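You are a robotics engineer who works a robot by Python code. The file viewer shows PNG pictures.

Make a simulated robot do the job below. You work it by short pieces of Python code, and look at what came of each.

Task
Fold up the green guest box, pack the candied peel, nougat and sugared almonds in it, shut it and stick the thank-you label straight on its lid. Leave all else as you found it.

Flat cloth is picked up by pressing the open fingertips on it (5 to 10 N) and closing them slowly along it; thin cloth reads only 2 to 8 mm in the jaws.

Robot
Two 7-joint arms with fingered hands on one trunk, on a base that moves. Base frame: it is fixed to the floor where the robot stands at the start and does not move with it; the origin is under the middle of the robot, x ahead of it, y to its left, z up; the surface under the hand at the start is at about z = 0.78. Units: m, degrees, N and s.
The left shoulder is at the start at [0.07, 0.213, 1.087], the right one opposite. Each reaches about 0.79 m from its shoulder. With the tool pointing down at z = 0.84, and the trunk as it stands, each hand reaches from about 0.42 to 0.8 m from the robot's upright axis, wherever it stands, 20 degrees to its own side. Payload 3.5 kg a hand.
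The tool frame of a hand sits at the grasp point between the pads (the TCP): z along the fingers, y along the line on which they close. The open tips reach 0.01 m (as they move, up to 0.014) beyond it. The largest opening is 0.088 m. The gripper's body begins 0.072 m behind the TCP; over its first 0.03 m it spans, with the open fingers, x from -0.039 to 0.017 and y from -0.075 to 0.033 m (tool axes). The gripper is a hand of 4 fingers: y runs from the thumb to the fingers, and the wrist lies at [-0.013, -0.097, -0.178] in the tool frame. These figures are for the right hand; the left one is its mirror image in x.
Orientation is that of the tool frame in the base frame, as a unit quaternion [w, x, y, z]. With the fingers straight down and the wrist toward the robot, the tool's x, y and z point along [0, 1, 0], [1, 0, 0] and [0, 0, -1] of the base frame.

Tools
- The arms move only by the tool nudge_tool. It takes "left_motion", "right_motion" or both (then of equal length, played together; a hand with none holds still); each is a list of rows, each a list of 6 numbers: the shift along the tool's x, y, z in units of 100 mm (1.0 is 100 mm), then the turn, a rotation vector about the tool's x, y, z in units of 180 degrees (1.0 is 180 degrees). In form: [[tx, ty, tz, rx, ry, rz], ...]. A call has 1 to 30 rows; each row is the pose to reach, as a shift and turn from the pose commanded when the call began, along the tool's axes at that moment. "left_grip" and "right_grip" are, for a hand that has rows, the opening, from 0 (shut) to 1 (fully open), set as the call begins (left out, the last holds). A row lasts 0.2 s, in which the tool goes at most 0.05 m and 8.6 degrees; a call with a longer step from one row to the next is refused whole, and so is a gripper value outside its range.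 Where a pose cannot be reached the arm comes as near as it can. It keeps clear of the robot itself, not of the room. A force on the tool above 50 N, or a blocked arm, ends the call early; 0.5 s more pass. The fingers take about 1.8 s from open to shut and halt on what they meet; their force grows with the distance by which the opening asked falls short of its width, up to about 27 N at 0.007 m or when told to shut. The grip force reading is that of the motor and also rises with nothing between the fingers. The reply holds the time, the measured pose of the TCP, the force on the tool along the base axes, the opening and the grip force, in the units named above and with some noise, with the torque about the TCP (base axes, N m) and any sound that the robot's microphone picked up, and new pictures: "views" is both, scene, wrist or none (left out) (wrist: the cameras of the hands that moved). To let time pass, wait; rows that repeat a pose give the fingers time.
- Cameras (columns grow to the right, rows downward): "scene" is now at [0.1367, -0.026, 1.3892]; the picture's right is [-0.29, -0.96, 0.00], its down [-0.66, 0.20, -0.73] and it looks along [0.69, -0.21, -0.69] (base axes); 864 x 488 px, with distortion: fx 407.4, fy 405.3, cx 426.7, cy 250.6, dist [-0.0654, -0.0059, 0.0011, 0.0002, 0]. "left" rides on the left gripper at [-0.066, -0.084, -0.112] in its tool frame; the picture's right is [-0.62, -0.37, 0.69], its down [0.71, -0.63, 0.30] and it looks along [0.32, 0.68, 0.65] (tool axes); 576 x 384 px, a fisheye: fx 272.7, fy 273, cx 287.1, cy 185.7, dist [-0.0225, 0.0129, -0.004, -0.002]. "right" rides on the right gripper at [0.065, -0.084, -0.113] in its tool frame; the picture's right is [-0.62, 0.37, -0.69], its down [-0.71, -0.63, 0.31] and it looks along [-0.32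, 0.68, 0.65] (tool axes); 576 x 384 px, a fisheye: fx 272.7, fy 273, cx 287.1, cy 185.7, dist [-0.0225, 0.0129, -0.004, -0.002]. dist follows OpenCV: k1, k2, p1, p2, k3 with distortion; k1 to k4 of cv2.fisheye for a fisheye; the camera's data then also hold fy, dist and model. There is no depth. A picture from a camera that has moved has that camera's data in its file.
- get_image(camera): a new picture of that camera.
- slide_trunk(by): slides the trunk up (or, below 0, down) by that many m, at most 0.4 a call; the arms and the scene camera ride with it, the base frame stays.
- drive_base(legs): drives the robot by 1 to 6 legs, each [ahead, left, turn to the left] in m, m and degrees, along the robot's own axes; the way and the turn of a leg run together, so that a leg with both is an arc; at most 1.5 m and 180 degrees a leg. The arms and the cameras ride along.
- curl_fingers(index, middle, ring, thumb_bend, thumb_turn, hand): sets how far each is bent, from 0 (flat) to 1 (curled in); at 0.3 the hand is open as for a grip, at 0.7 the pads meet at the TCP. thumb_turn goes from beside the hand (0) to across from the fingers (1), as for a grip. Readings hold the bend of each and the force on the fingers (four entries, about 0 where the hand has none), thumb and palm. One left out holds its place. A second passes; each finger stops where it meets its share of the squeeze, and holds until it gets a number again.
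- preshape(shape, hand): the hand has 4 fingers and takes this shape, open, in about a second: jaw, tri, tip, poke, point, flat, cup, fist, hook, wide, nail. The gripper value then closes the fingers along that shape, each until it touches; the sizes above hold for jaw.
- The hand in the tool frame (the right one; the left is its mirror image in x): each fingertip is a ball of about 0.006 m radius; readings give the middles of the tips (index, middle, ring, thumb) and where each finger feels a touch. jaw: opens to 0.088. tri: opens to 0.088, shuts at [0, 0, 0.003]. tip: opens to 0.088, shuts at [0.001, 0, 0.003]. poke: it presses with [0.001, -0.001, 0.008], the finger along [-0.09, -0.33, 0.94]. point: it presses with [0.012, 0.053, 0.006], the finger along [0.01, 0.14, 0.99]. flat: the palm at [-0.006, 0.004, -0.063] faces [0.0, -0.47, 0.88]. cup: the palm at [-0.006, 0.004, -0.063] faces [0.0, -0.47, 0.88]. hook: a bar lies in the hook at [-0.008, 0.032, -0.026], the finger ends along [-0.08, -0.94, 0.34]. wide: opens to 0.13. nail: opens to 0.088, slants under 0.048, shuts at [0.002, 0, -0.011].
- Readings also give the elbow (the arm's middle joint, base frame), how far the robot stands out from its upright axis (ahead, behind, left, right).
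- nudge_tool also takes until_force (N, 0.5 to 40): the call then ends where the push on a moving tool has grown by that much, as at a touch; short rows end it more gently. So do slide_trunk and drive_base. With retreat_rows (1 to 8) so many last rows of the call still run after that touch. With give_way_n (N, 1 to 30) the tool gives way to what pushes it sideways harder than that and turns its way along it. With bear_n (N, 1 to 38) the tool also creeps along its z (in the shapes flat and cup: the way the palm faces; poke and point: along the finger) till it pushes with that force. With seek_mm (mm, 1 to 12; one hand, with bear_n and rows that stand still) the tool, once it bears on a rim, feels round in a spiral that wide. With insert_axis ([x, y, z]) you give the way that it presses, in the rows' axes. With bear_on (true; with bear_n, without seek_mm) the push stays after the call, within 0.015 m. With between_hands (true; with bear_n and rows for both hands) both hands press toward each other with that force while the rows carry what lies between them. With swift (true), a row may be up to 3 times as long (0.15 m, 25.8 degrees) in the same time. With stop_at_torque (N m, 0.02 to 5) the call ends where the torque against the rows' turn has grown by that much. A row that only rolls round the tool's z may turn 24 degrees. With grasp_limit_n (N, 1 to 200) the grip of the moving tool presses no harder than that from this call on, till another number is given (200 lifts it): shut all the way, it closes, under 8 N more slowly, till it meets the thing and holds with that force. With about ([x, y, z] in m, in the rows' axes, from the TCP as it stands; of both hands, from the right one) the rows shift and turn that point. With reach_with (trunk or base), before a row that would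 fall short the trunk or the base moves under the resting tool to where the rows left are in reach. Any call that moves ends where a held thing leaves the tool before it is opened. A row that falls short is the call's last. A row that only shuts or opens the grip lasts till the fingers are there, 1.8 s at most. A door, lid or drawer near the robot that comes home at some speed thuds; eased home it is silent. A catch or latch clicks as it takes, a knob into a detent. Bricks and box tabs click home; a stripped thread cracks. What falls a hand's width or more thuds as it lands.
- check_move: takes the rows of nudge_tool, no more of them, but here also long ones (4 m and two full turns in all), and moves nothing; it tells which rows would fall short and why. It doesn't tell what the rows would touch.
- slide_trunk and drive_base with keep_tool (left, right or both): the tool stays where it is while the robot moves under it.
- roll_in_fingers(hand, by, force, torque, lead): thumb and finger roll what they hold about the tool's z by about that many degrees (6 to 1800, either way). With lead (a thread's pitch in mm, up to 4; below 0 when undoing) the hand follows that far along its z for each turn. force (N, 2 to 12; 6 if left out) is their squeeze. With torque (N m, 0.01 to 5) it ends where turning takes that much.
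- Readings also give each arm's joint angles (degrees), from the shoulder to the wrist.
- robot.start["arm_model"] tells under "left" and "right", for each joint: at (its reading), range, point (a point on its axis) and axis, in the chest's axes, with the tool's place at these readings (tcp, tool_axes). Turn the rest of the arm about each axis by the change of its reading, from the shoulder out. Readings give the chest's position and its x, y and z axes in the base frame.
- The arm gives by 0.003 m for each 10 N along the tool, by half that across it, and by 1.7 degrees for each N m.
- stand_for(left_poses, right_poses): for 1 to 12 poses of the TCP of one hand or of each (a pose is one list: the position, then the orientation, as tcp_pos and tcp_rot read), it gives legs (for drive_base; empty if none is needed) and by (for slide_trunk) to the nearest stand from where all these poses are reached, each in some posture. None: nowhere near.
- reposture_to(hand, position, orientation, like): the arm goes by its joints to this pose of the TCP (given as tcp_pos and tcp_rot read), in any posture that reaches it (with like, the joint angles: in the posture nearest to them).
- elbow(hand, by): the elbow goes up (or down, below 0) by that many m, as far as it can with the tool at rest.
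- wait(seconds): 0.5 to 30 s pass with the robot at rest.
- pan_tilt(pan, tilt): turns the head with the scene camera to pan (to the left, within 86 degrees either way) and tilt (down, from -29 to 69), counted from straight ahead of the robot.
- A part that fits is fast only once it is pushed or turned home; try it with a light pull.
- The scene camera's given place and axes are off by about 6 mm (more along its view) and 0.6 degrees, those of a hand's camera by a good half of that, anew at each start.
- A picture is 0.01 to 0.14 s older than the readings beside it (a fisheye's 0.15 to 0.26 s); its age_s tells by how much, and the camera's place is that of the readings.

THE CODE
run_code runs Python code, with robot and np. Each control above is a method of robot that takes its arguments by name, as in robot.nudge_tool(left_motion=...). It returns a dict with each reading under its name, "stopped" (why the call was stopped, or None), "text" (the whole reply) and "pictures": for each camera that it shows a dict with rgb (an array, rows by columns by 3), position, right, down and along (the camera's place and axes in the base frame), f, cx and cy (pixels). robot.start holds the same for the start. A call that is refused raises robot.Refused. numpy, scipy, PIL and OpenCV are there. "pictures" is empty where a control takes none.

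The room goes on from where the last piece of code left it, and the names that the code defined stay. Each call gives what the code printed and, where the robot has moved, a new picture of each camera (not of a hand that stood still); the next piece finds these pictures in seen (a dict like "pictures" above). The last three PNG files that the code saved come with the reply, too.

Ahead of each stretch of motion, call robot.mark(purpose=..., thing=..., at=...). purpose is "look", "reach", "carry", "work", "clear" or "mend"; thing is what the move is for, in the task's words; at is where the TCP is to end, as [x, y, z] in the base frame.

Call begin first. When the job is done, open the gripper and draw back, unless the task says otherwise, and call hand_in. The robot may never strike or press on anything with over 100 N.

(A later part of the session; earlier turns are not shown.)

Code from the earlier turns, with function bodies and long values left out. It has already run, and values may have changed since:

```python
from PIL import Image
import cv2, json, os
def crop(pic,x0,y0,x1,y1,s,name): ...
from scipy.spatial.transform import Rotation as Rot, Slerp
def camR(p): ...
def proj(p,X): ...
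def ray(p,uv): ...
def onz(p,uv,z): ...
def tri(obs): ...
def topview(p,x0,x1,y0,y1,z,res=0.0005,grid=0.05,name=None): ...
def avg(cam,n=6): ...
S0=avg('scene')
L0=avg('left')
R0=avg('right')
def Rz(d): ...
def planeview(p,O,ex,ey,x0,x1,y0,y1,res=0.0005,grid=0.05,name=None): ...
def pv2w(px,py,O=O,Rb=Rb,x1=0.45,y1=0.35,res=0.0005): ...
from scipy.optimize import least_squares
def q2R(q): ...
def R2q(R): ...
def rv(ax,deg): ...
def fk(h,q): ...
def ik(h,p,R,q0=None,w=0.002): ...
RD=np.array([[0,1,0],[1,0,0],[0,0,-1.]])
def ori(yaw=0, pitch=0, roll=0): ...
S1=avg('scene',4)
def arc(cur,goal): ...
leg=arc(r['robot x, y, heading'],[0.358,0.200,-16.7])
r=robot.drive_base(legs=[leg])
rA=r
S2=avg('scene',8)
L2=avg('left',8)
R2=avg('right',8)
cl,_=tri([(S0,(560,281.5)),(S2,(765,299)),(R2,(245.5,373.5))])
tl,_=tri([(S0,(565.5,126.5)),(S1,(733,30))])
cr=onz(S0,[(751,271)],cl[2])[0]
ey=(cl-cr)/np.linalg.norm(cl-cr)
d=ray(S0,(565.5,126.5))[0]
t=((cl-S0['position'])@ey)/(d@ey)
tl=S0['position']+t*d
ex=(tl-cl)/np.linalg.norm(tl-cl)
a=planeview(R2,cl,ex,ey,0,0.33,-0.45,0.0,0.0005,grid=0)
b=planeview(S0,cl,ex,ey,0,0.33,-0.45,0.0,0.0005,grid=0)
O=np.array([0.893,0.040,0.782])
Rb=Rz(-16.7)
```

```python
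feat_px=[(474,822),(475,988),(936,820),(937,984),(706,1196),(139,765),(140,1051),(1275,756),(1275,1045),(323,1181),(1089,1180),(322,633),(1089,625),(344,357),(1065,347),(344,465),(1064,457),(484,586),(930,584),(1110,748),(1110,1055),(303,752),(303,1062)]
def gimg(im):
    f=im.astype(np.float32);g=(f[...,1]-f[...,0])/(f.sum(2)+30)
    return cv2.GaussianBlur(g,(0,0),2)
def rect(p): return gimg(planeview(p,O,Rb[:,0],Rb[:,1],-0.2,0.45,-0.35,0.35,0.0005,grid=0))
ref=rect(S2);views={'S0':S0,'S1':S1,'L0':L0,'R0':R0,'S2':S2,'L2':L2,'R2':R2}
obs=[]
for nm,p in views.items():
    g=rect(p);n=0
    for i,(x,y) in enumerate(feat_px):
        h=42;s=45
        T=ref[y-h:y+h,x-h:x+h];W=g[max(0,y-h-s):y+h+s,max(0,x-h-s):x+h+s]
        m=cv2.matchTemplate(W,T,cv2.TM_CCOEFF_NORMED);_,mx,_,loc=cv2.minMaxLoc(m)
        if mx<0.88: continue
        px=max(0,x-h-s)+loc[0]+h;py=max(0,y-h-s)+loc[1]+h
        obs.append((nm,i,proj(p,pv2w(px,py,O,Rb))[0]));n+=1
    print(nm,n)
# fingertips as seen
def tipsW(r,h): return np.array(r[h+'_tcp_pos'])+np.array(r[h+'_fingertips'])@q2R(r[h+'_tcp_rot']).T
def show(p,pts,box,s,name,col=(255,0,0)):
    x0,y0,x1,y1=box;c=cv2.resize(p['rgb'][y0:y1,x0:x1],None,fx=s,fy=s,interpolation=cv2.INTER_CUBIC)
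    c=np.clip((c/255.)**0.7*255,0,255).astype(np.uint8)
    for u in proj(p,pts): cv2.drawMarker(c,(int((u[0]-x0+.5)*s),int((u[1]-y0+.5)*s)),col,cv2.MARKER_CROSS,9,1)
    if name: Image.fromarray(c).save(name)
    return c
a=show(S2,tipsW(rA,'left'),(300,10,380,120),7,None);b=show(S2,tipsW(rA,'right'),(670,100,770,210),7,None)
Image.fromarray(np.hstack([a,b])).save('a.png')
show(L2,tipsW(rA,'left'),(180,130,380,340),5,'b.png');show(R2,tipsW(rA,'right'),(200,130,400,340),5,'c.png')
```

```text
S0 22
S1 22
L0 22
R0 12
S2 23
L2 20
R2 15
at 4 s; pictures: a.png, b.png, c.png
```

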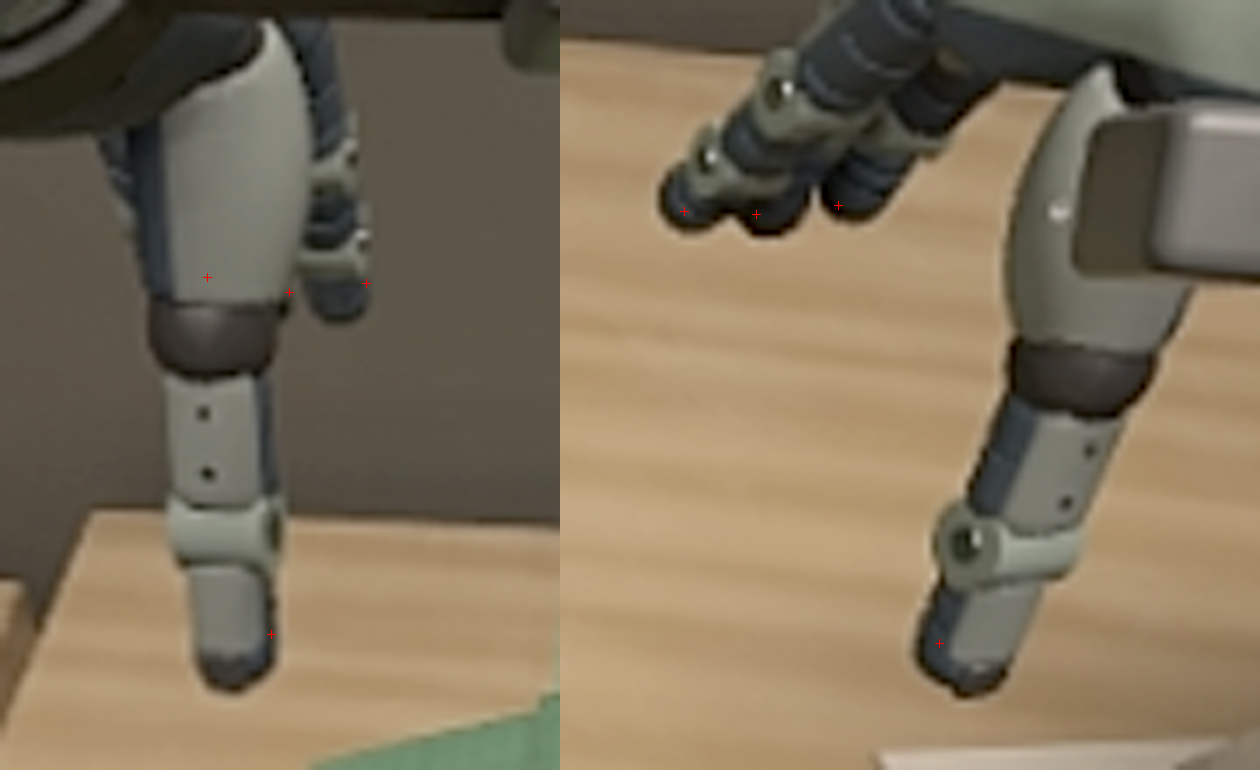

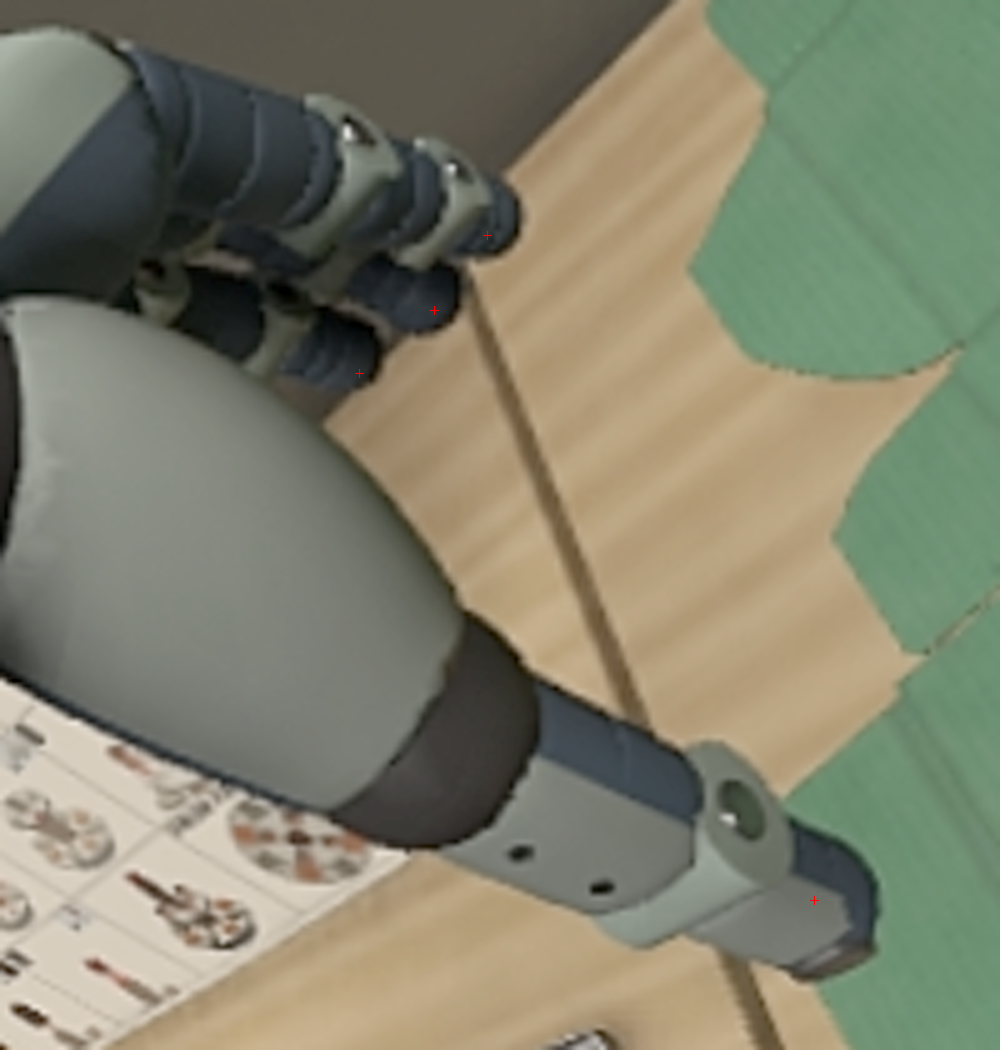

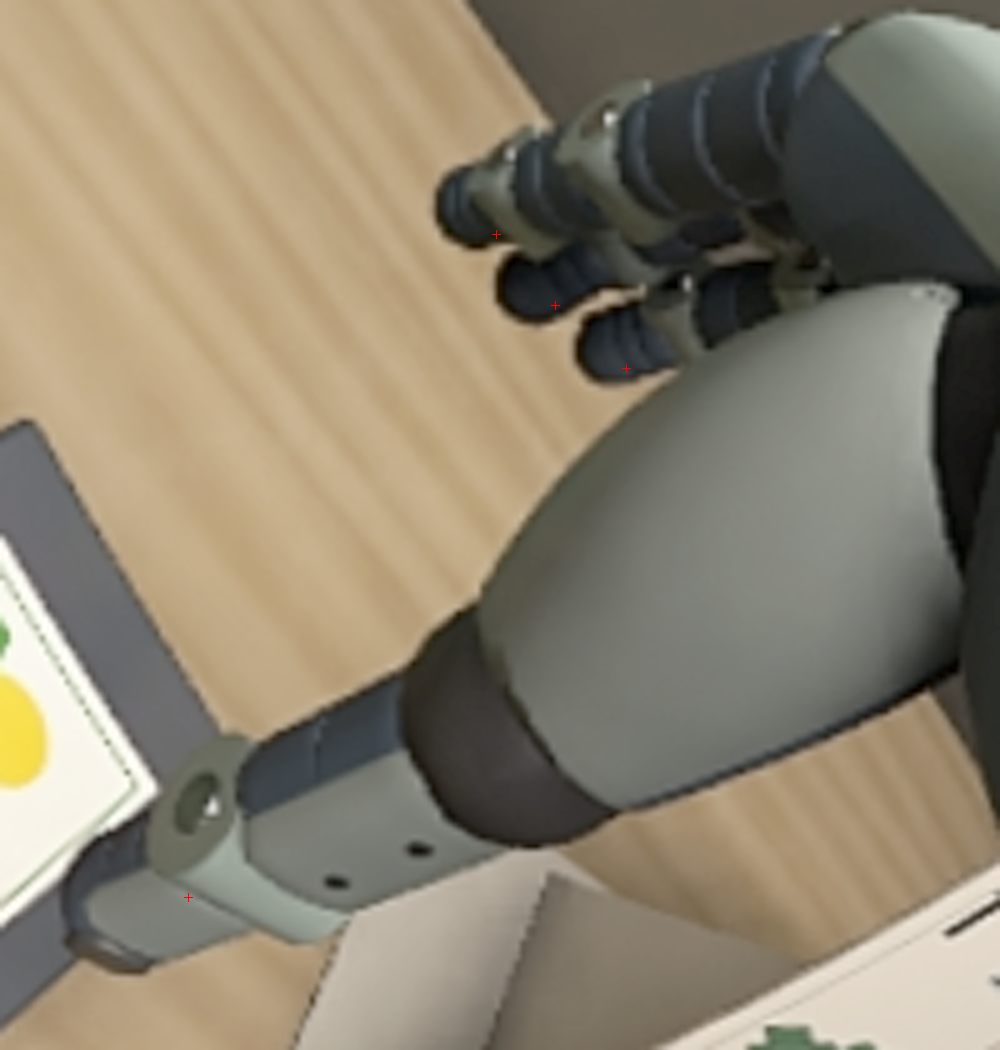

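```python
def corr(p,c):
    q=dict(p);R=camR(p);q['position']=p['position']+R@c[:3];R2_=R@Rot.from_rotvec(c[3:]).as_matrix()
    q['right'],q['down'],q['along']=R2_.T;return q
TL=tipsW(rA,'left');TR=tipsW(rA,'right')
tipobs=[('S2',TL[0],(347.6,51.4)),('S2',TL[3],(332.9,102.4)),('S2',TR[0],(688.1,128.1)),('S2',TR[1],(699.2,128.5)),('S2',TR[2],(711.4,126.6)),('S2',TR[3],(726.9,192.6))]+\
 [('L2',TL[i],u) for i,u in enumerate([(276.1,172.3),(264.3,188.9),(248.5,200.7),(341.9,310.5)])]+[('R2',TR[i],u) for i,u in enumerate([(293.9,170.9),(305.9,186.9),(322.1,198.7),(225.1,309.5)])]
F0=np.array([pv2w(x,y,O,Rb)[:2] for x,y in feat_px]);nF=len(F0)
vn=list(views)
def res(x,free_z=False):
    C={'S':x[0:6],'L':x[6:12],'R':x[12:18]};z=x[18];od=x[19:22];pv=x[22:22+6*7].reshape(7,6);F=x[64:64+2*nF].reshape(-1,2)
    dz=x[64+2*nF:]
    out=[C['S']/[.005,.005,.008,.008,.008,.008],C['L']/[.003,.003,.004,.005,.005,.005],C['R']/[.003,.003,.004,.005,.005,.005],[(z-.782)/.01],od/[.005,.005,.005],(pv/[.0004,.0004,.0004,.001,.001,.001]).ravel(),dz/(0.02 if free_z else 0.0003)]
    cams={n:corr(views[n],C[n[0]]+pv[k]) for k,n in enumerate(vn)}
    X=np.c_[F,z+dz]
    X0=(X-O)@Rz(np.degrees(od[2])).T+O+[od[0],od[1],0]
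    for n in vn:
        ii=[i for m,i,u in obs if m==n];uu=np.array([u for m,i,u in obs if m==n])
        out.append(((proj(cams[n],(X if n[1]=='2' else X0)[ii])-uu)/0.4).ravel())
    for n,P,u in tipobs: out.append((proj(cams[n],P)[0]-u)/1.2)
    return np.concatenate(out)
x0=np.r_[np.zeros(18),.782,np.zeros(3+42),F0.ravel(),np.zeros(nF)]
s=least_squares(res,x0,x_scale=0.002,loss='soft_l1');x=s.x
print(s.cost,x[:18].reshape(3,6),x[18],x[19:22]);print(res(x)[-28:].round(1))
CAL={'scene':x[0:6].copy(),'left':x[6:12].copy(),'right':x[12:18].copy()}
s2=least_squares(lambda x:res(x,True),x,x_scale=0.002,loss='soft_l1');print(s2.cost,(s2.x[18]+s2.x[64+2*nF:]).round(4))
F=x[64:64+2*nF].reshape(-1,2);cen=F[:4].mean(0);v=(F[5]+F[6]+F[9]+F[11]+F[13])-(F[7]+F[8]+F[10]+F[12]+F[14]);yaw=np.degrees(np.arctan2(v[1],v[0]))-90
print(cen,yaw);print(((F-cen)@Rz(yaw)[:2,:2]).round(4))
```

```text
166.99057259157024 [[ 0.0041 -0.0037  0.0089  0.001  -0.0038  0.0063]
 [-0.      0.0008  0.0036 -0.0045  0.005  -0.0051]
 [ 0.0043  0.0024  0.0053 -0.0057 -0.0049 -0.0003]] 0.7804714111391374 [ 0.0006  0.0005 -0.0003]
[ 0.3 -0.5  0.7 -0.5  1.8  0.9  1.3  0.8  1.2  1.3  1.1 -0.3 -0.6  1.1  0.1 -0.1  0.5  0.8 -0.1 -0.5 -0.4 -0.  -0.1 -1.  -1.3  0.   1.  -1.8]
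163.40774129331572 [0.7801 0.7798 0.78   0.7804 0.7802 0.7801 0.7807 0.7811 0.7825 0.7806 0.7802 0.7809 0.7809 0.7811 0.7811 0.7819 0.7804 0.7824 0.7801 0.7804 0.7813 0.7813
 0.7802]
[0.8963 0.0352] -16.725776309182095
[[ 0.0415  0.1149]
 [-0.0414  0.1148]
 [ 0.0407 -0.1147]
 [-0.0408 -0.115 ]
 [-0.146  -0.0002]
 [ 0.071   0.2822]
 [-0.0718  0.2818]
 [ 0.0706 -0.2823]
 [-0.0727 -0.2814]
 [-0.1371  0.1906]
 [-0.1387 -0.1898]
 [ 0.1353  0.1904]
 [ 0.1367 -0.1906]
 [ 0.2733  0.1791]
 [ 0.2748 -0.179 ]
 [ 0.2201  0.1792]
 [ 0.2204 -0.1786]
 [ 0.1587  0.1102]
 [ 0.1582 -0.1118]
 [ 0.0756 -0.2012]
 [-0.0771 -0.2004]
 [ 0.0768  0.1999]
 [-0.0778  0.2007]]
at 4 s; pictures: none, as the robot has not moved
```

```python
OB=np.array([0.8963,0.0352,0.7805]);RB=Rz(-16.73)
def W(p): return OB+np.asarray(p,float)@RB.T
def Bp(p): return (np.asarray(p,float)-OB)@RB
ST={'r':rA};LOG=[]
def pose(h,r=None):
    r=r or ST['r'];return Bp(r[h+'_tcp_pos']),RB.T@q2R(r[h+'_tcp_rot'])
def tips(h,r=None):
    r=r or ST['r'];return Bp(tipsW(r,h))
def ypr(R):
    e=Rot.from_matrix(R@RD.T).as_euler('ZYX',degrees=True);return np.array([e[0],-e[1],e[2]])
print(ypr(ori(20,10,5)))
def cal(p,cam): return corr(p,CAL[cam])
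def pic(cam,n=3): return cal(avg(cam,n),cam)
def path(h,wps,v=0.035,w=7.0,n=None,ease=True):
    p0,R0=pose(h);P=[p0]+[np.asarray(a,float) for a,b in wps];Rs=[R0]+[b for a,b in wps]
    seg=[max(np.linalg.norm(P[i+1]-P[i])/v,np.degrees(Rot.from_matrix(Rs[i+1]@Rs[i].T).magnitude())/w,1e-6) for i in range(len(wps))]
    T=np.r_[0,np.cumsum(seg)]
    if n is None: return max(1,int(np.ceil(T[-1]*(1.15 if ease and T[-1]>2 else 1)-1e-6)))
    u=np.arange(1,n+1)/n
    if ease and n>2:
        a=0.13;vm=1/(1-a);u=np.where(u<a,vm*u*u/(2*a),np.where(u>1-a,1-vm*(1-u)**2/(2*a),vm*(u-a/2)))
    t=np.clip(u*T[-1],0,T[-1]);sl=Slerp(T,Rot.from_matrix(Rs));P=np.array(P)
    pts=np.stack([np.interp(t,T,P[:,k]) for k in range(3)],1);RR=sl(t).as_matrix()
    return [list(map(float,np.r_[R0.T@(a-p0)/0.1,Rot.from_matrix(R0.T@b).as_rotvec()/np.pi])) for a,b in zip(pts,RR)]
def rows(L=None,R=None,v=0.035,w=7.0,ease=True,hold=0,n=None):
    d={k:x for k,x in (('left',L),('right',R)) if x}
    n=n or max(path(h,x,v,w,None,ease) for h,x in d.items())
    out={}
    for h,x in d.items():
        q=path(h,x,v,w,n,ease);out[h+'_motion']=q+[q[-1]]*hold
    return out
def rep(r=None,hands=('left','right')):
    r=r or ST['r'];print('t',r['time_s'],'stopped:',r['stopped'])
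    for h in hands:
        p,R=pose(h,r);print(h,'p',p,'ypr',ypr(R).round(1),'F',(np.array(r[h+'_ft_force'])@RB).round(1),'w',r[h+'_grip_width'],'ff',r[h+'_finger forces'],'q',np.round(r[h+'_joint angles']))
    known=set(robot.start.keys())
    for ln in r['text'].split('\n'):
        if ln.split(':')[0] not in known: print('  >',ln)
def did(r):
    ST['r']=r;LOG.append({k:v for k,v in r.items() if k!='pictures'});return r
def go(L=None,R=None,v=0.035,w=7.0,ease=True,hold=0,n=None,quiet=False,**kw):
    r=did(robot.nudge_tool(**rows(L,R,v,w,ease,hold,n),**kw))
    if not quiet: rep(r,[h for h,x in (('left',L),('right',R)) if x])
    return r
def chk(L=None,R=None,**kw):
    r=robot.check_move(**rows(L,R,**kw));print(r['text'])
def mark(purpose,thing,p): robot.mark(purpose=purpose,thing=thing,at=[float(a) for a in W(p)])
def ikB(h,p,R,q0=None,dz=0):
    r=ST['r'];C=np.array(r['chest axes']).T;c=np.array(r['chest position'])+[0,0,dz]
    q,e,a,pts=ik(h,C.T@(W(p)-c),C.T@RB@R,q0);return q.round(),round(e,3),round(a,1),Bp(pts@C.T+c)
rep()
for dz in (0,-0.06):
  for h,p,o in [('right',[-0.145,-0.05,0.012],(0,25,0)),('right',[-0.145,-0.05,0.012],(25,25,0)),('right',[-0.145,-0.05,0.012],(35,25,0)),('left',[0,0.05,0.01],(-90,0,0)),('left',[0,0.05,0.01],(-70,0,0)),('right',[0.115,-0.17,0.012],(70,25,0)),('right',[0.19,-0.14,0.012],(45,25,0)),('right',[0.0,-0.26,0.012],(90,25,0))]:
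    q,e,a,pts=ikB(h,p,ori(*o),dz=dz);print(dz,h,p,o,q,e,a,pts[3].round(2))
chk(L=[([0,0.05,0.04],ori(-80))],R=[([-0.155,-0.05,0.04],ori(20,25))])
```

```text
[20. 10.  5.]
t 4.2 stopped: None
left p [-0.0015  0.1012  0.2977] ypr [ 0.2 -0.2 -0. ] F [ 0.4  0.  -0.1] w 0.0874 ff [0.0, 0.0, 0.0, 0.0, 0.0, 0.0] q [159.   2.  26.  96.  26. -26.   1.]
right p [-0.1019 -0.3181  0.2641] ypr [ 0.2 -0.3  0. ] F [0.1 1.1 0.3] w 0.0875 ff [0.1, 0.0, 0.0, 0.1, 0.0, 0.0] q [170.  -6. -36. 121. -31. -17. -13.]
0 right [-0.145, -0.05, 0.012] (0, 25, 0) [ 93.  13.  34. 132. -40. 102. -75.] 0.0 0.0 [-0.19 -0.26  0.3 ]
0 right [-0.145, -0.05, 0.012] (25, 25, 0) [  91.   20.   21.  134.  -82.   65. -124.] 0.0 0.1 [-0.2  -0.3   0.28]
0 right [-0.145, -0.05, 0.012] (35, 25, 0) [ 104.   14.    7.  133.  -69.   54. -101.] 0.0 0.0 [-0.2  -0.28  0.35]
0 left [0, 0.05, 0.01] (-90, 0, 0) [107.   7.  20.  68. -21. -39. -77.] 0.0 0.0 [-0.2   0.24  0.37]
0 left [0, 0.05, 0.01] (-70, 0, 0) [112.   9.  22.  81. -12. -20. -67.] 0.0 0.0 [-0.2   0.25  0.39]
0 right [0.115, -0.17, 0.012] (70, 25, 0) [ 75.  17.  67.  12.  -2. -69. -99.] 0.001 0.3 [-0.21 -0.27  0.22]
0 right [0.19, -0.14, 0.012] (45, 25, 0) [ 75.  10.  68.  11.  -1. -41. -86.] 0.003 0.7 [-0.2  -0.24  0.22]
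0 right [0.0, -0.26, 0.012] (90, 25, 0) [ 78.  39.  53.  35. -35. -81. -88.] 0.0 0.0 [-0.25 -0.38  0.24]
-0.06 right [-0.145, -0.05, 0.012] (0, 25, 0) [102.  12.  35. 139. -55. 107. -89.] 0.0 0.0 [-0.19 -0.26  0.28]
-0.06 right [-0.145, -0.05, 0.012] (25, 25, 0) [125. -21.  -8. 142. -72.  70. -59.] 0.002 0.2 [-0.24 -0.11  0.38]
-0.06 right [-0.145, -0.05, 0.012] (35, 25, 0) [120.  16.   9. 141. -53.  54. -86.] 0.0 0.0 [-0.22 -0.29  0.36]
-0.06 left [0, 0.05, 0.01] (-90, 0, 0) [115.   9.  22.  72. -19. -42. -75.] 0.0 0.0 [-0.21  0.25  0.35]
-0.06 left [0, 0.05, 0.01] (-70, 0, 0) [120.  11.  24.  85.  -9. -25. -65.] 0.0 0.0 [-0.22  0.26  0.37]
-0.06 right [0.115, -0.17, 0.012] (70, 25, 0) [ 84.  24.  51.  26. -29. -62. -71.] 0.0 0.0 [-0.21 -0.31  0.2 ]
-0.06 right [0.19, -0.14, 0.012] (45, 25, 0) [ 85.  14.  34.  21. -28. -33. -48.] 0.0 0.0 [-0.2  -0.27  0.2 ]
-0.06 right [0.0, -0.26, 0.012] (90, 25, 0) [ 89.  42.  46.  44. -43. -79. -76.] 0.0 0.0 [-0.25 -0.39  0.22]
right hand would fall short: row 7, 8, 9, 10, 11, 12, 13, 14 (row 7: joint 4 at its end (1 is at the shoulder); short by 0.025 m and 2.0 degrees; another posture of the arm reaches the last pose; with reach_with the robot looks for a place from which the rows are in reach)
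left fingertips at the last pose, as now bent (base frame): [[0.898, 0.036, 0.82], [0.912, 0.033, 0.819], [0.926, 0.031, 0.822], [0.915, 0.133, 0.821]]
right fingertips at the last pose, as now bent (base frame): [[0.777, 0.04, 0.841], [0.78, 0.026, 0.841], [0.779, 0.012, 0.844], [0.688, 0.03, 0.8]]
at 4 s; pictures: scene
```

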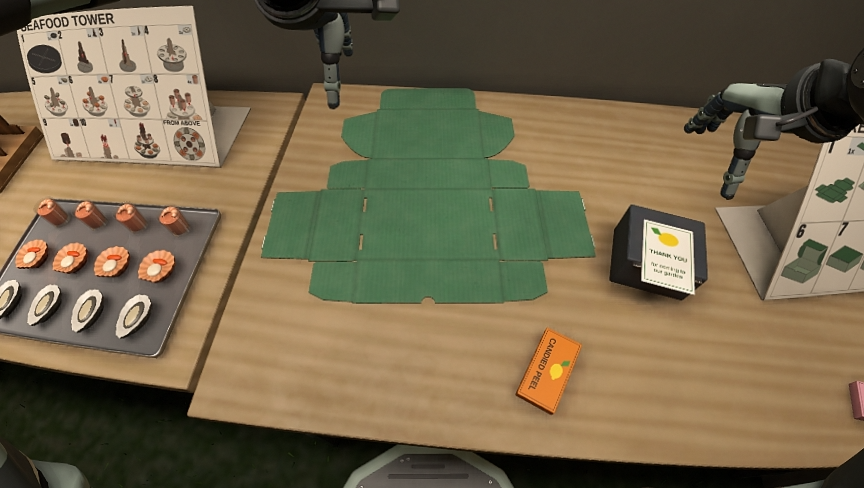

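```python
Lw=[([0,0.055,0.035],ori(-85))]
Rw=[([-0.085,-0.17,0.12],ori(12,3)),([-0.145,-0.055,0.045],ori(15,15))]
chk(L=Lw,R=Rw)
```

```text
right hand would fall short: row 14 (row 14: the arm would meet the robot's body; short by 0.02 m and 2.0 degrees; another posture of the arm reaches the last pose; with reach_with the robot looks for a place from which the rows are in reach)
left fingertips at the last pose, as now bent (base frame): [[0.896, 0.042, 0.815], [0.909, 0.038, 0.814], [0.923, 0.035, 0.817], [0.921, 0.138, 0.816]]
right fingertips at the last pose, as now bent (base frame): [[0.789, 0.029, 0.838], [0.79, 0.015, 0.838], [0.788, 0.001, 0.84], [0.693, 0.027, 0.813]]
at 4 s; pictures: scene
```

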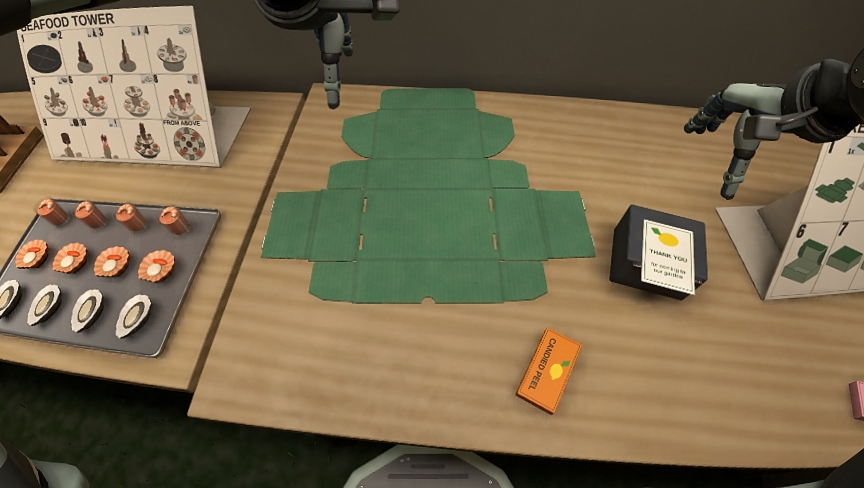

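```python
def chk(L=None,R=None,**kw):
    r=robot.check_move(**rows(L,R,**kw));t=[l for l in r['text'].split('\n') if 'fingertips at' not in l];print(' | '.join(t));return r
for y,o in [(-0.09,(15,15)),(-0.09,(25,15)),(-0.07,(30,20)),(-0.09,(5,15)),(-0.09,(15,25)),(-0.09,(10,20,15)),(-0.06,(10,20,25))]:
    print(y,o);chk(R=[([-0.085,-0.19,0.12],ori(12,3)),([-0.145,y,0.045],ori(*o)),([-0.145,y,0.0],ori(*o))])
```

```text
-0.09 (15, 15)
right hand would fall short: row 11 (row 11: the arm would meet the robot's body; short by 0.006 m and 0.0 degrees; another posture of the arm reaches the last pose; with reach_with the robot looks for a place from which the rows are in reach)
-0.09 (25, 15)
every row is in reach
-0.07 (30, 20)
every row is in reach
-0.09 (5, 15)
right hand would fall short: row 10 (row 10: the arm would meet the robot's body; short by 0.031 m and 3.0 degrees; another posture of the arm reaches the last pose; with reach_with the robot looks for a place from which the rows are in reach)
-0.09 (15, 25)
right hand would fall short: row 11 (row 11: joint 4 at its end (1 is at the shoulder); short by 0.028 m and 4.0 degrees; another posture of the arm reaches the last pose; with reach_with the robot looks for a place from which the rows are in reach)
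-0.09 (10, 20, 15)
every row is in reach
-0.06 (10, 20, 25)
every row is in reach
at 4 s; pictures: scene
```

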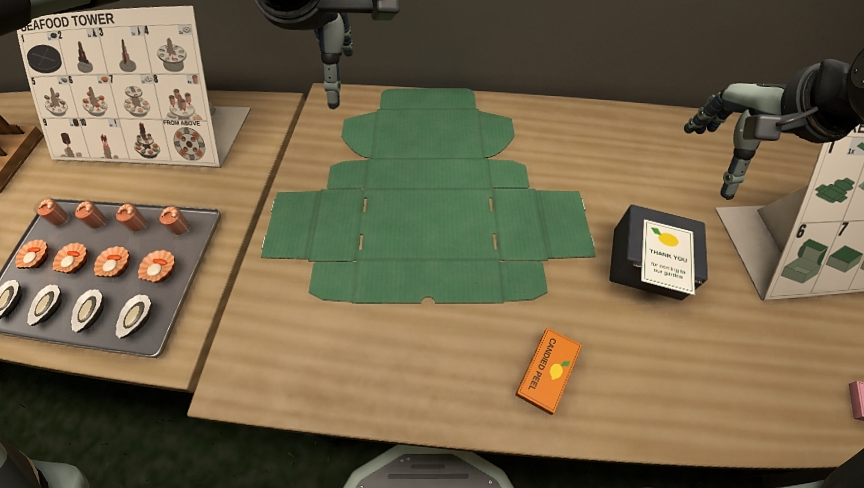

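```python
mark("reach","front wall of the green guest box",[-0.15,-0.07,0.035])
did(robot.preshape(shape='nail',hand='right'));print(ST['r']['right_fingertips'],ST['r']['right_bend'],ST['r']['right_grip_width'])
r=go(L=[([0,0.055,0.025],ori(-85))],R=[([-0.085,-0.19,0.12],ori(14,3)),([-0.15,-0.07,0.035],ori(28,20))],right_grip=0.45)
print(r['right_fingertips'],r['right_bend']);print(tips('right'));print(tips('left'))
```

```text
[[0.0015, 0.0489, 0.002], [-0.0075, -0.0013, -0.0383], [-0.0209, -0.0058, -0.0411], [-0.0002, -0.0495, 0.0009]] [0.3, 0.92, 0.91, 0.33, 0.97] 0.0879
t 9.4 stopped: None
left p [-0.0018  0.0549  0.0254] ypr [-85.2  -0.1  -0. ] F [ 0.7  0.  -0.5] w 0.0874 ff [0.0, 0.0, 0.0, 0.0, 0.0, 0.1] q [112.   7.  17.  74. -22. -34. -72.]
right p [-0.1516 -0.0705  0.0351] ypr [27.7 19.8  0.1] F [-0.7 -0.1 -0.4] w 0.0396 ff [0.1, 0.0, 0.1, 0.0, 0.0, 0.0] q [116.   7.   3. 141. -59.  63. -80.]
  > left joints allow a turn about the tool's z of: [60.0, -150.0]
  > right joints allow a turn about the tool's z of: [0.0, -120.0]
[[0.0009, 0.0259, -0.0108], [-0.007, -0.0034, -0.039], [-0.0211, -0.0063, -0.0463], [0.0009, -0.0273, -0.0104]] [0.6, 0.93, 0.95, 0.39, 1.0]
[[-0.1337 -0.0601  0.054 ]
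 [-0.1629 -0.0844  0.0706]
 [-0.1609 -0.0993  0.0765]
 [-0.1779 -0.0833  0.0356]]
[[-0.0027  0.0058  0.024 ]
 [ 0.0116  0.0061  0.022 ]
 [ 0.0259  0.0072  0.0252]
 [-0.0062  0.1046  0.0241]]
at 9 s; pictures: scene, right, left
```

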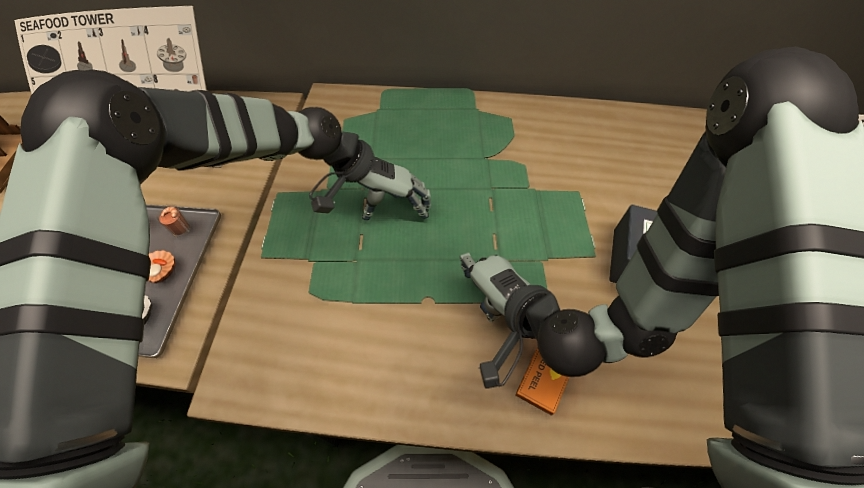

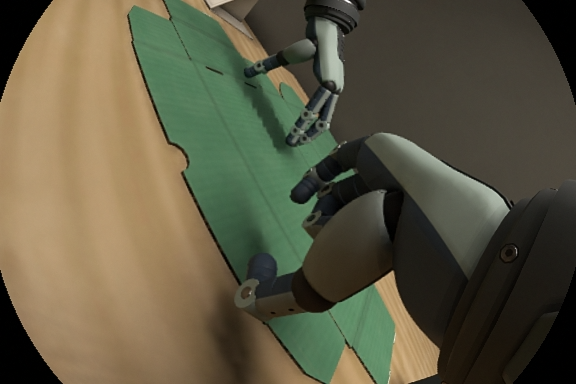

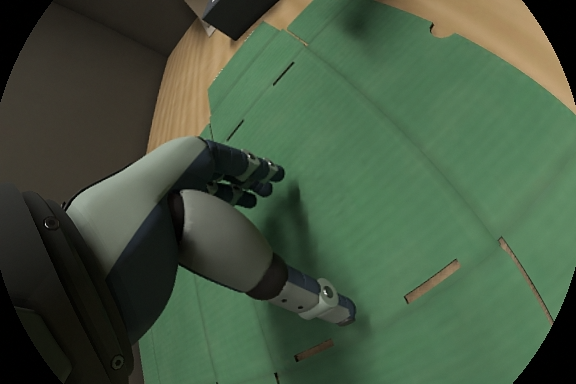

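```python
S=pic('scene');Rr=pic('right',6);Ll=pic('left')
show(Rr,tipsW(r,'right'),(200,130,380,340),6,'a.png')
show(S,np.r_[tipsW(r,'right'),tipsW(r,'left')],(300,130,640,400),4,'b.png')
show(Rr,tipsW(r,'left'),(120,0,380,200),5,'c.png')
```

```text
at 9 s; pictures: a.png, b.png, c.png
```

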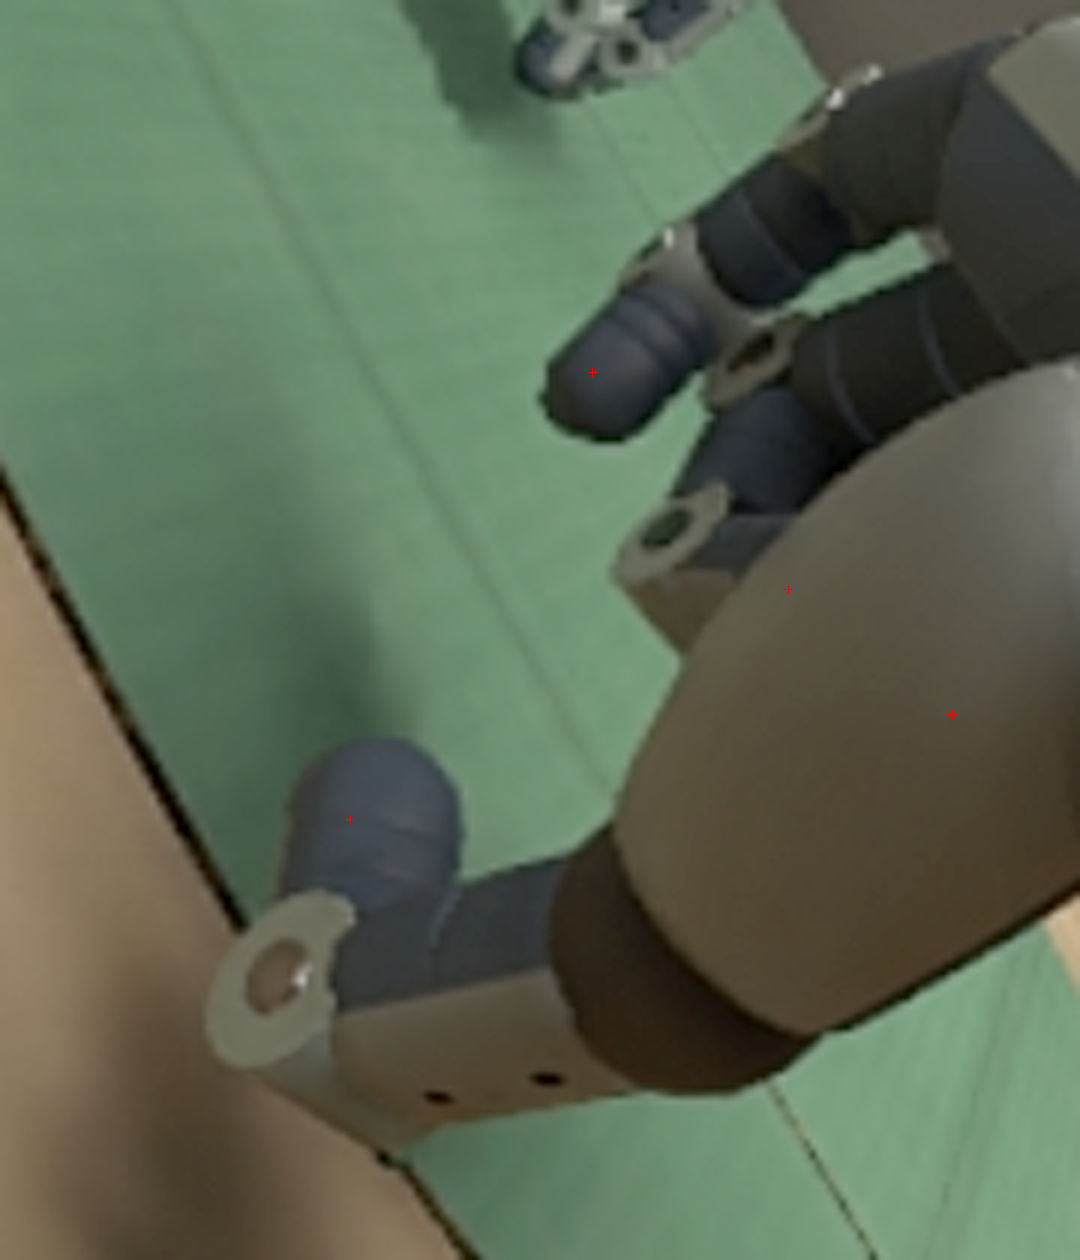

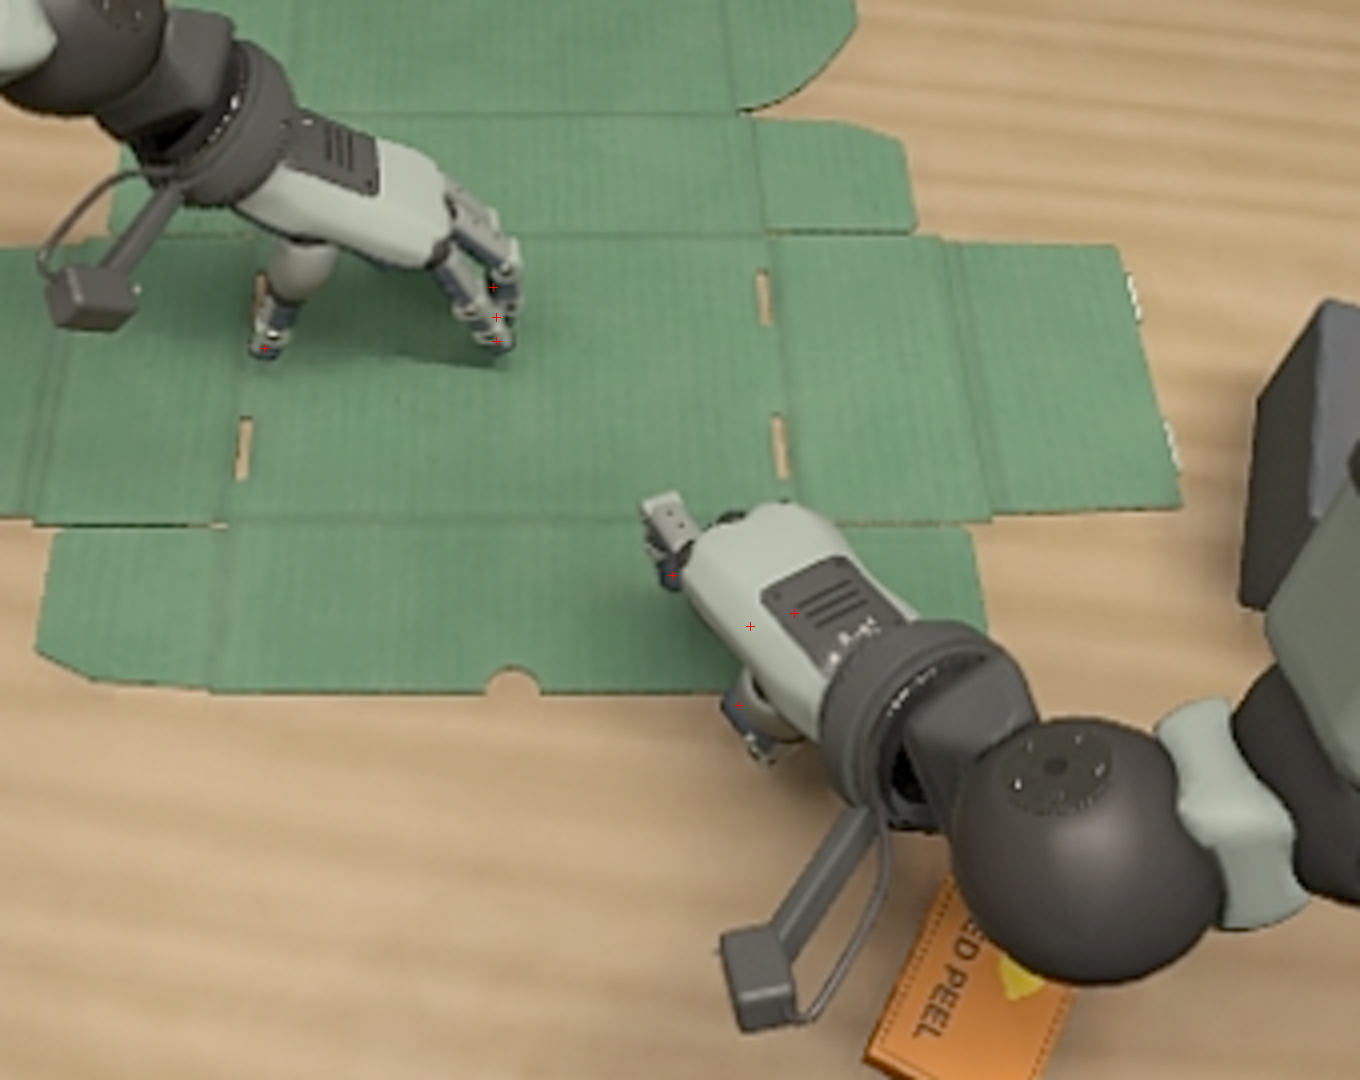

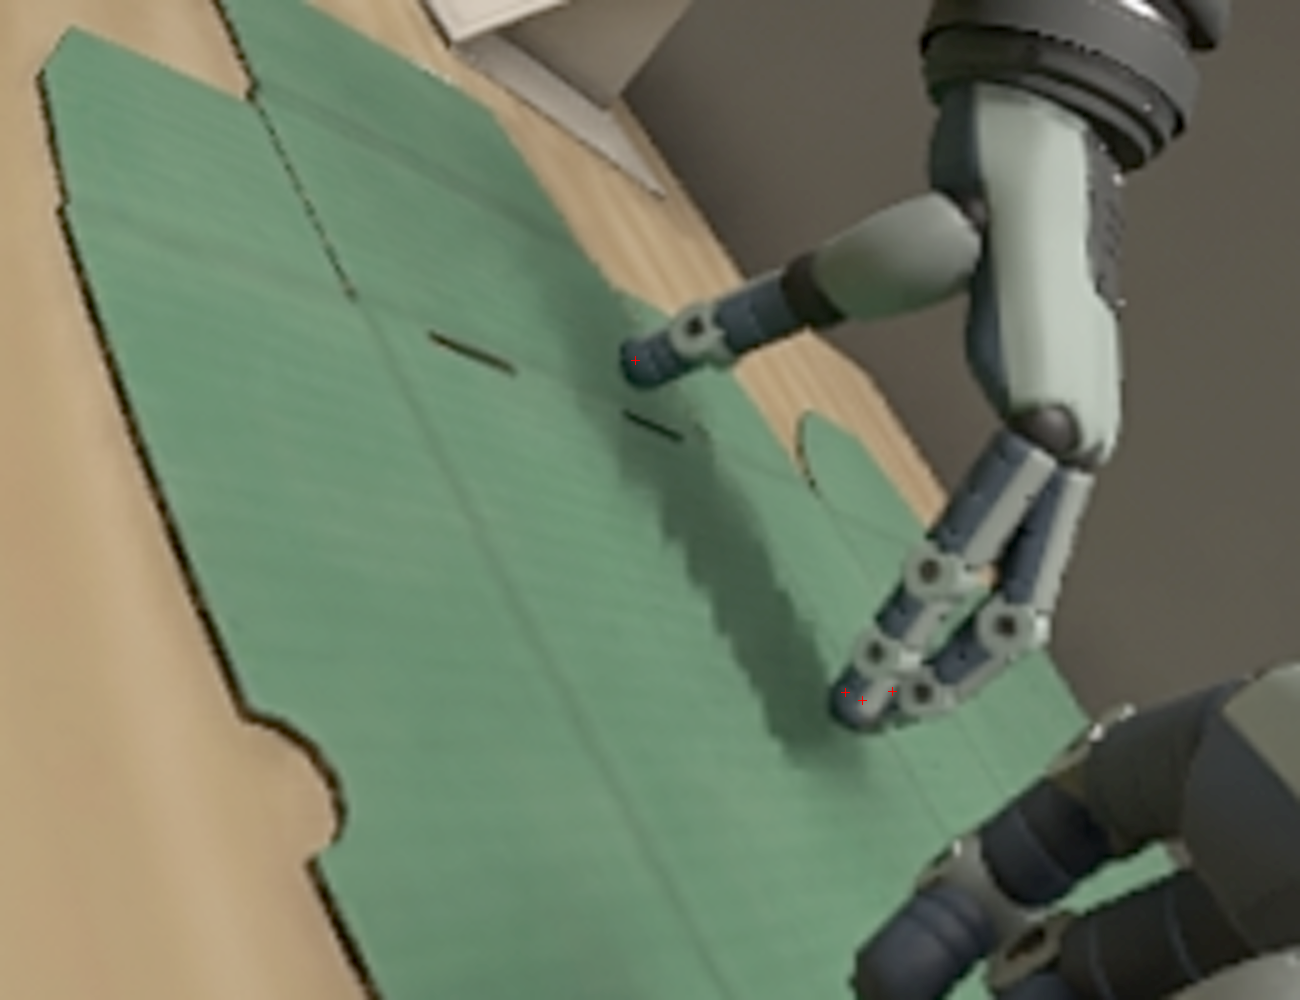

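```python
def toolray(p,r,h,uv,xp):
    Rt=q2R(r[h+'_tcp_rot']);o=Rt.T@(p['position']-np.array(r[h+'_tcp_pos']));d=Rt.T@ray(p,uv)[0]
    return o+d*(xp-o[0])/d[0]
for xp in (0.005,0.007,0.009):
    print('thumb IP cap',toolray(Rr,r,'right',(277/6+199.5,975/6+129.5),xp),' open jaw:',toolray(cal(R2,'right'),rA,'right',(197/5+199.5,803/5+129.5),xp))
print('thumb ball',toolray(Rr,r,'right',(377/6+199.5,822/6+129.5),0.0009))
print('thumb MCP',toolray(Rr,r,'right',(680/6+199.5,965/6+129.5),0.001))
print('index ball',toolray(Rr,r,'right',(603/6+199.5,383/6+129.5),0.0009))
print('index nail',toolray(Rr,r,'right',(540/6+199.5,400/6+129.5),0.003))
print('index DIP',toolray(Rr,r,'right',(660/6+199.5,255/6+129.5),0.008))
print('index PIP',toolray(Rr,r,'right',(825/6+199.5,110/6+129.5),0.010))
for uv in [(90,950),(125,968),(70,940),(140,970)]:
    print('nail open',toolray(cal(R2,'right'),rA,'right',(uv[0]/5+199.5,uv[1]/5+129.5),0.0))
show(Rr,tipsW(r,'right'),(225,235,305,325),13,'a.png');show(cal(R2,'right'),tipsW(rA,'right'),(200,260,280,335),13,'b.png')
```

```text
thumb IP cap [ 0.005  -0.0448 -0.0188]  open jaw: [ 0.005  -0.0433 -0.0105]
thumb IP cap [ 0.007  -0.0462 -0.0223]  open jaw: [ 0.007  -0.0447 -0.0141]
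thumb IP cap [ 0.009  -0.0475 -0.0257]  open jaw: [ 0.009  -0.0461 -0.0178]
thumb ball [ 0.0009 -0.0279 -0.0141]
thumb MCP [ 0.001  -0.0424 -0.0505]
index ball [ 0.0009  0.0232 -0.0134]
index nail [ 0.003   0.0209 -0.008 ]
index DIP [ 0.008   0.0289 -0.024 ]
index PIP [ 0.01    0.0384 -0.0415]
nail open [ 0.     -0.0569  0.0028]
nail open [ 0.     -0.0581 -0.0046]
nail open [ 0.     -0.0563  0.0073]
nail open [ 0.    -0.058 -0.007]
at 9 s; pictures: a.png, b.png
```

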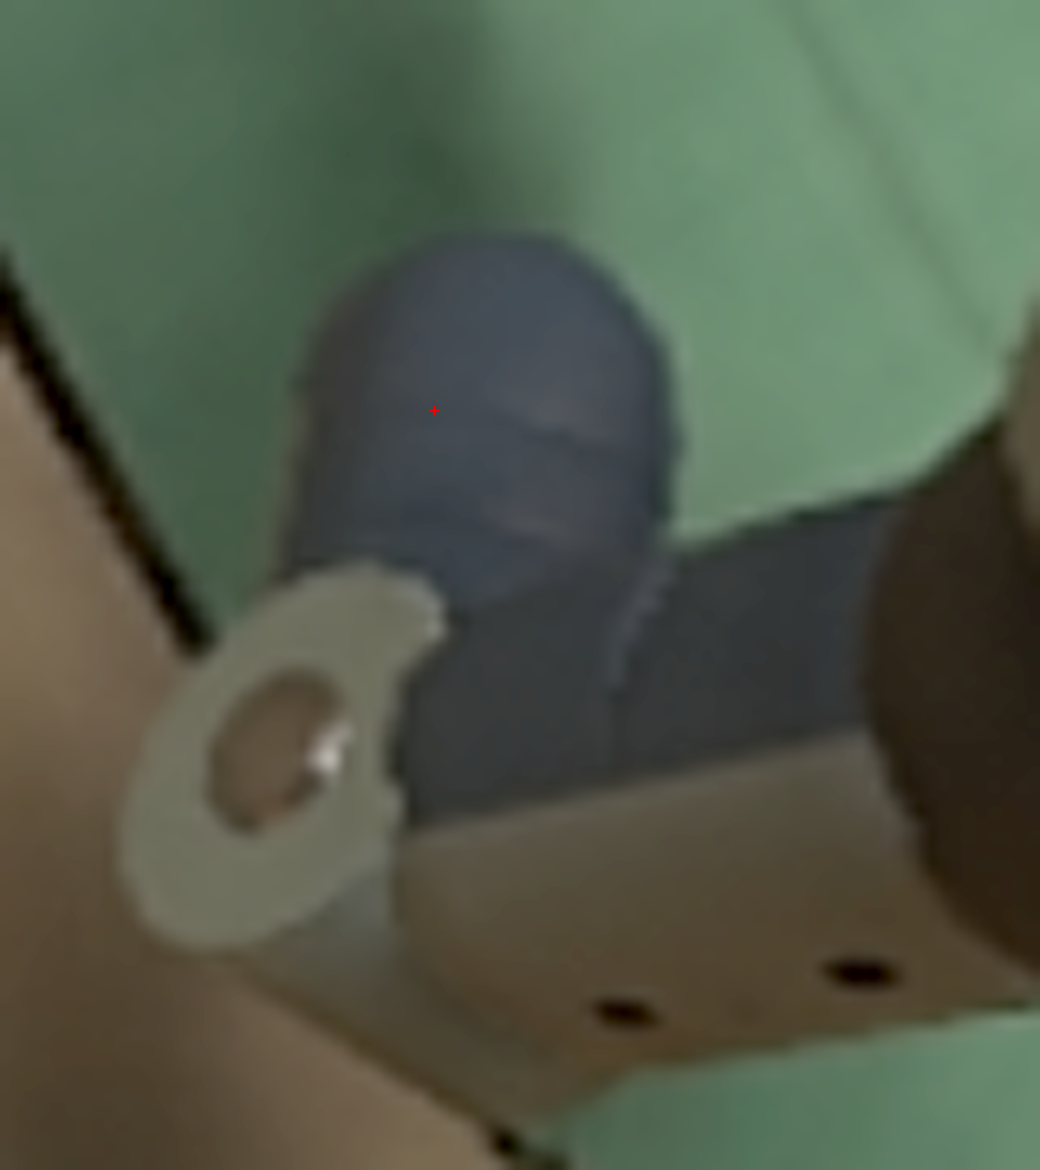

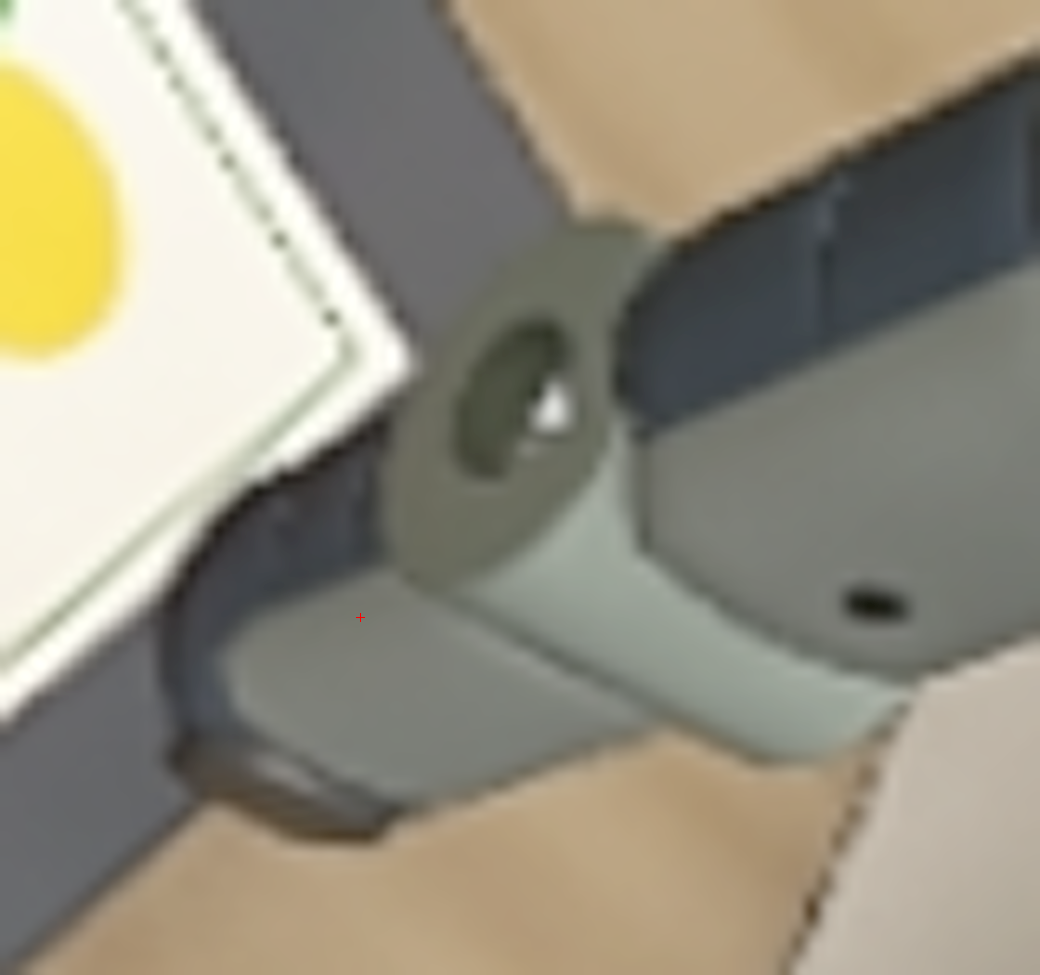

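```python
TH=np.array([0.0009,-0.0273,-0.0104])   # right thumb ball, nail shape at 0.45
def at(pt,R,off): return (np.asarray(pt,float)-R@off,R)
Ro=ori(22,8)
chk(R=[at([-0.171,-0.080,0.014],Ro,TH),at([-0.171,-0.080,0.004],Ro,TH),at([-0.15,-0.080,0.004],Ro,TH)])
```

```text
every row is in reach
at 9 s; pictures: scene
```

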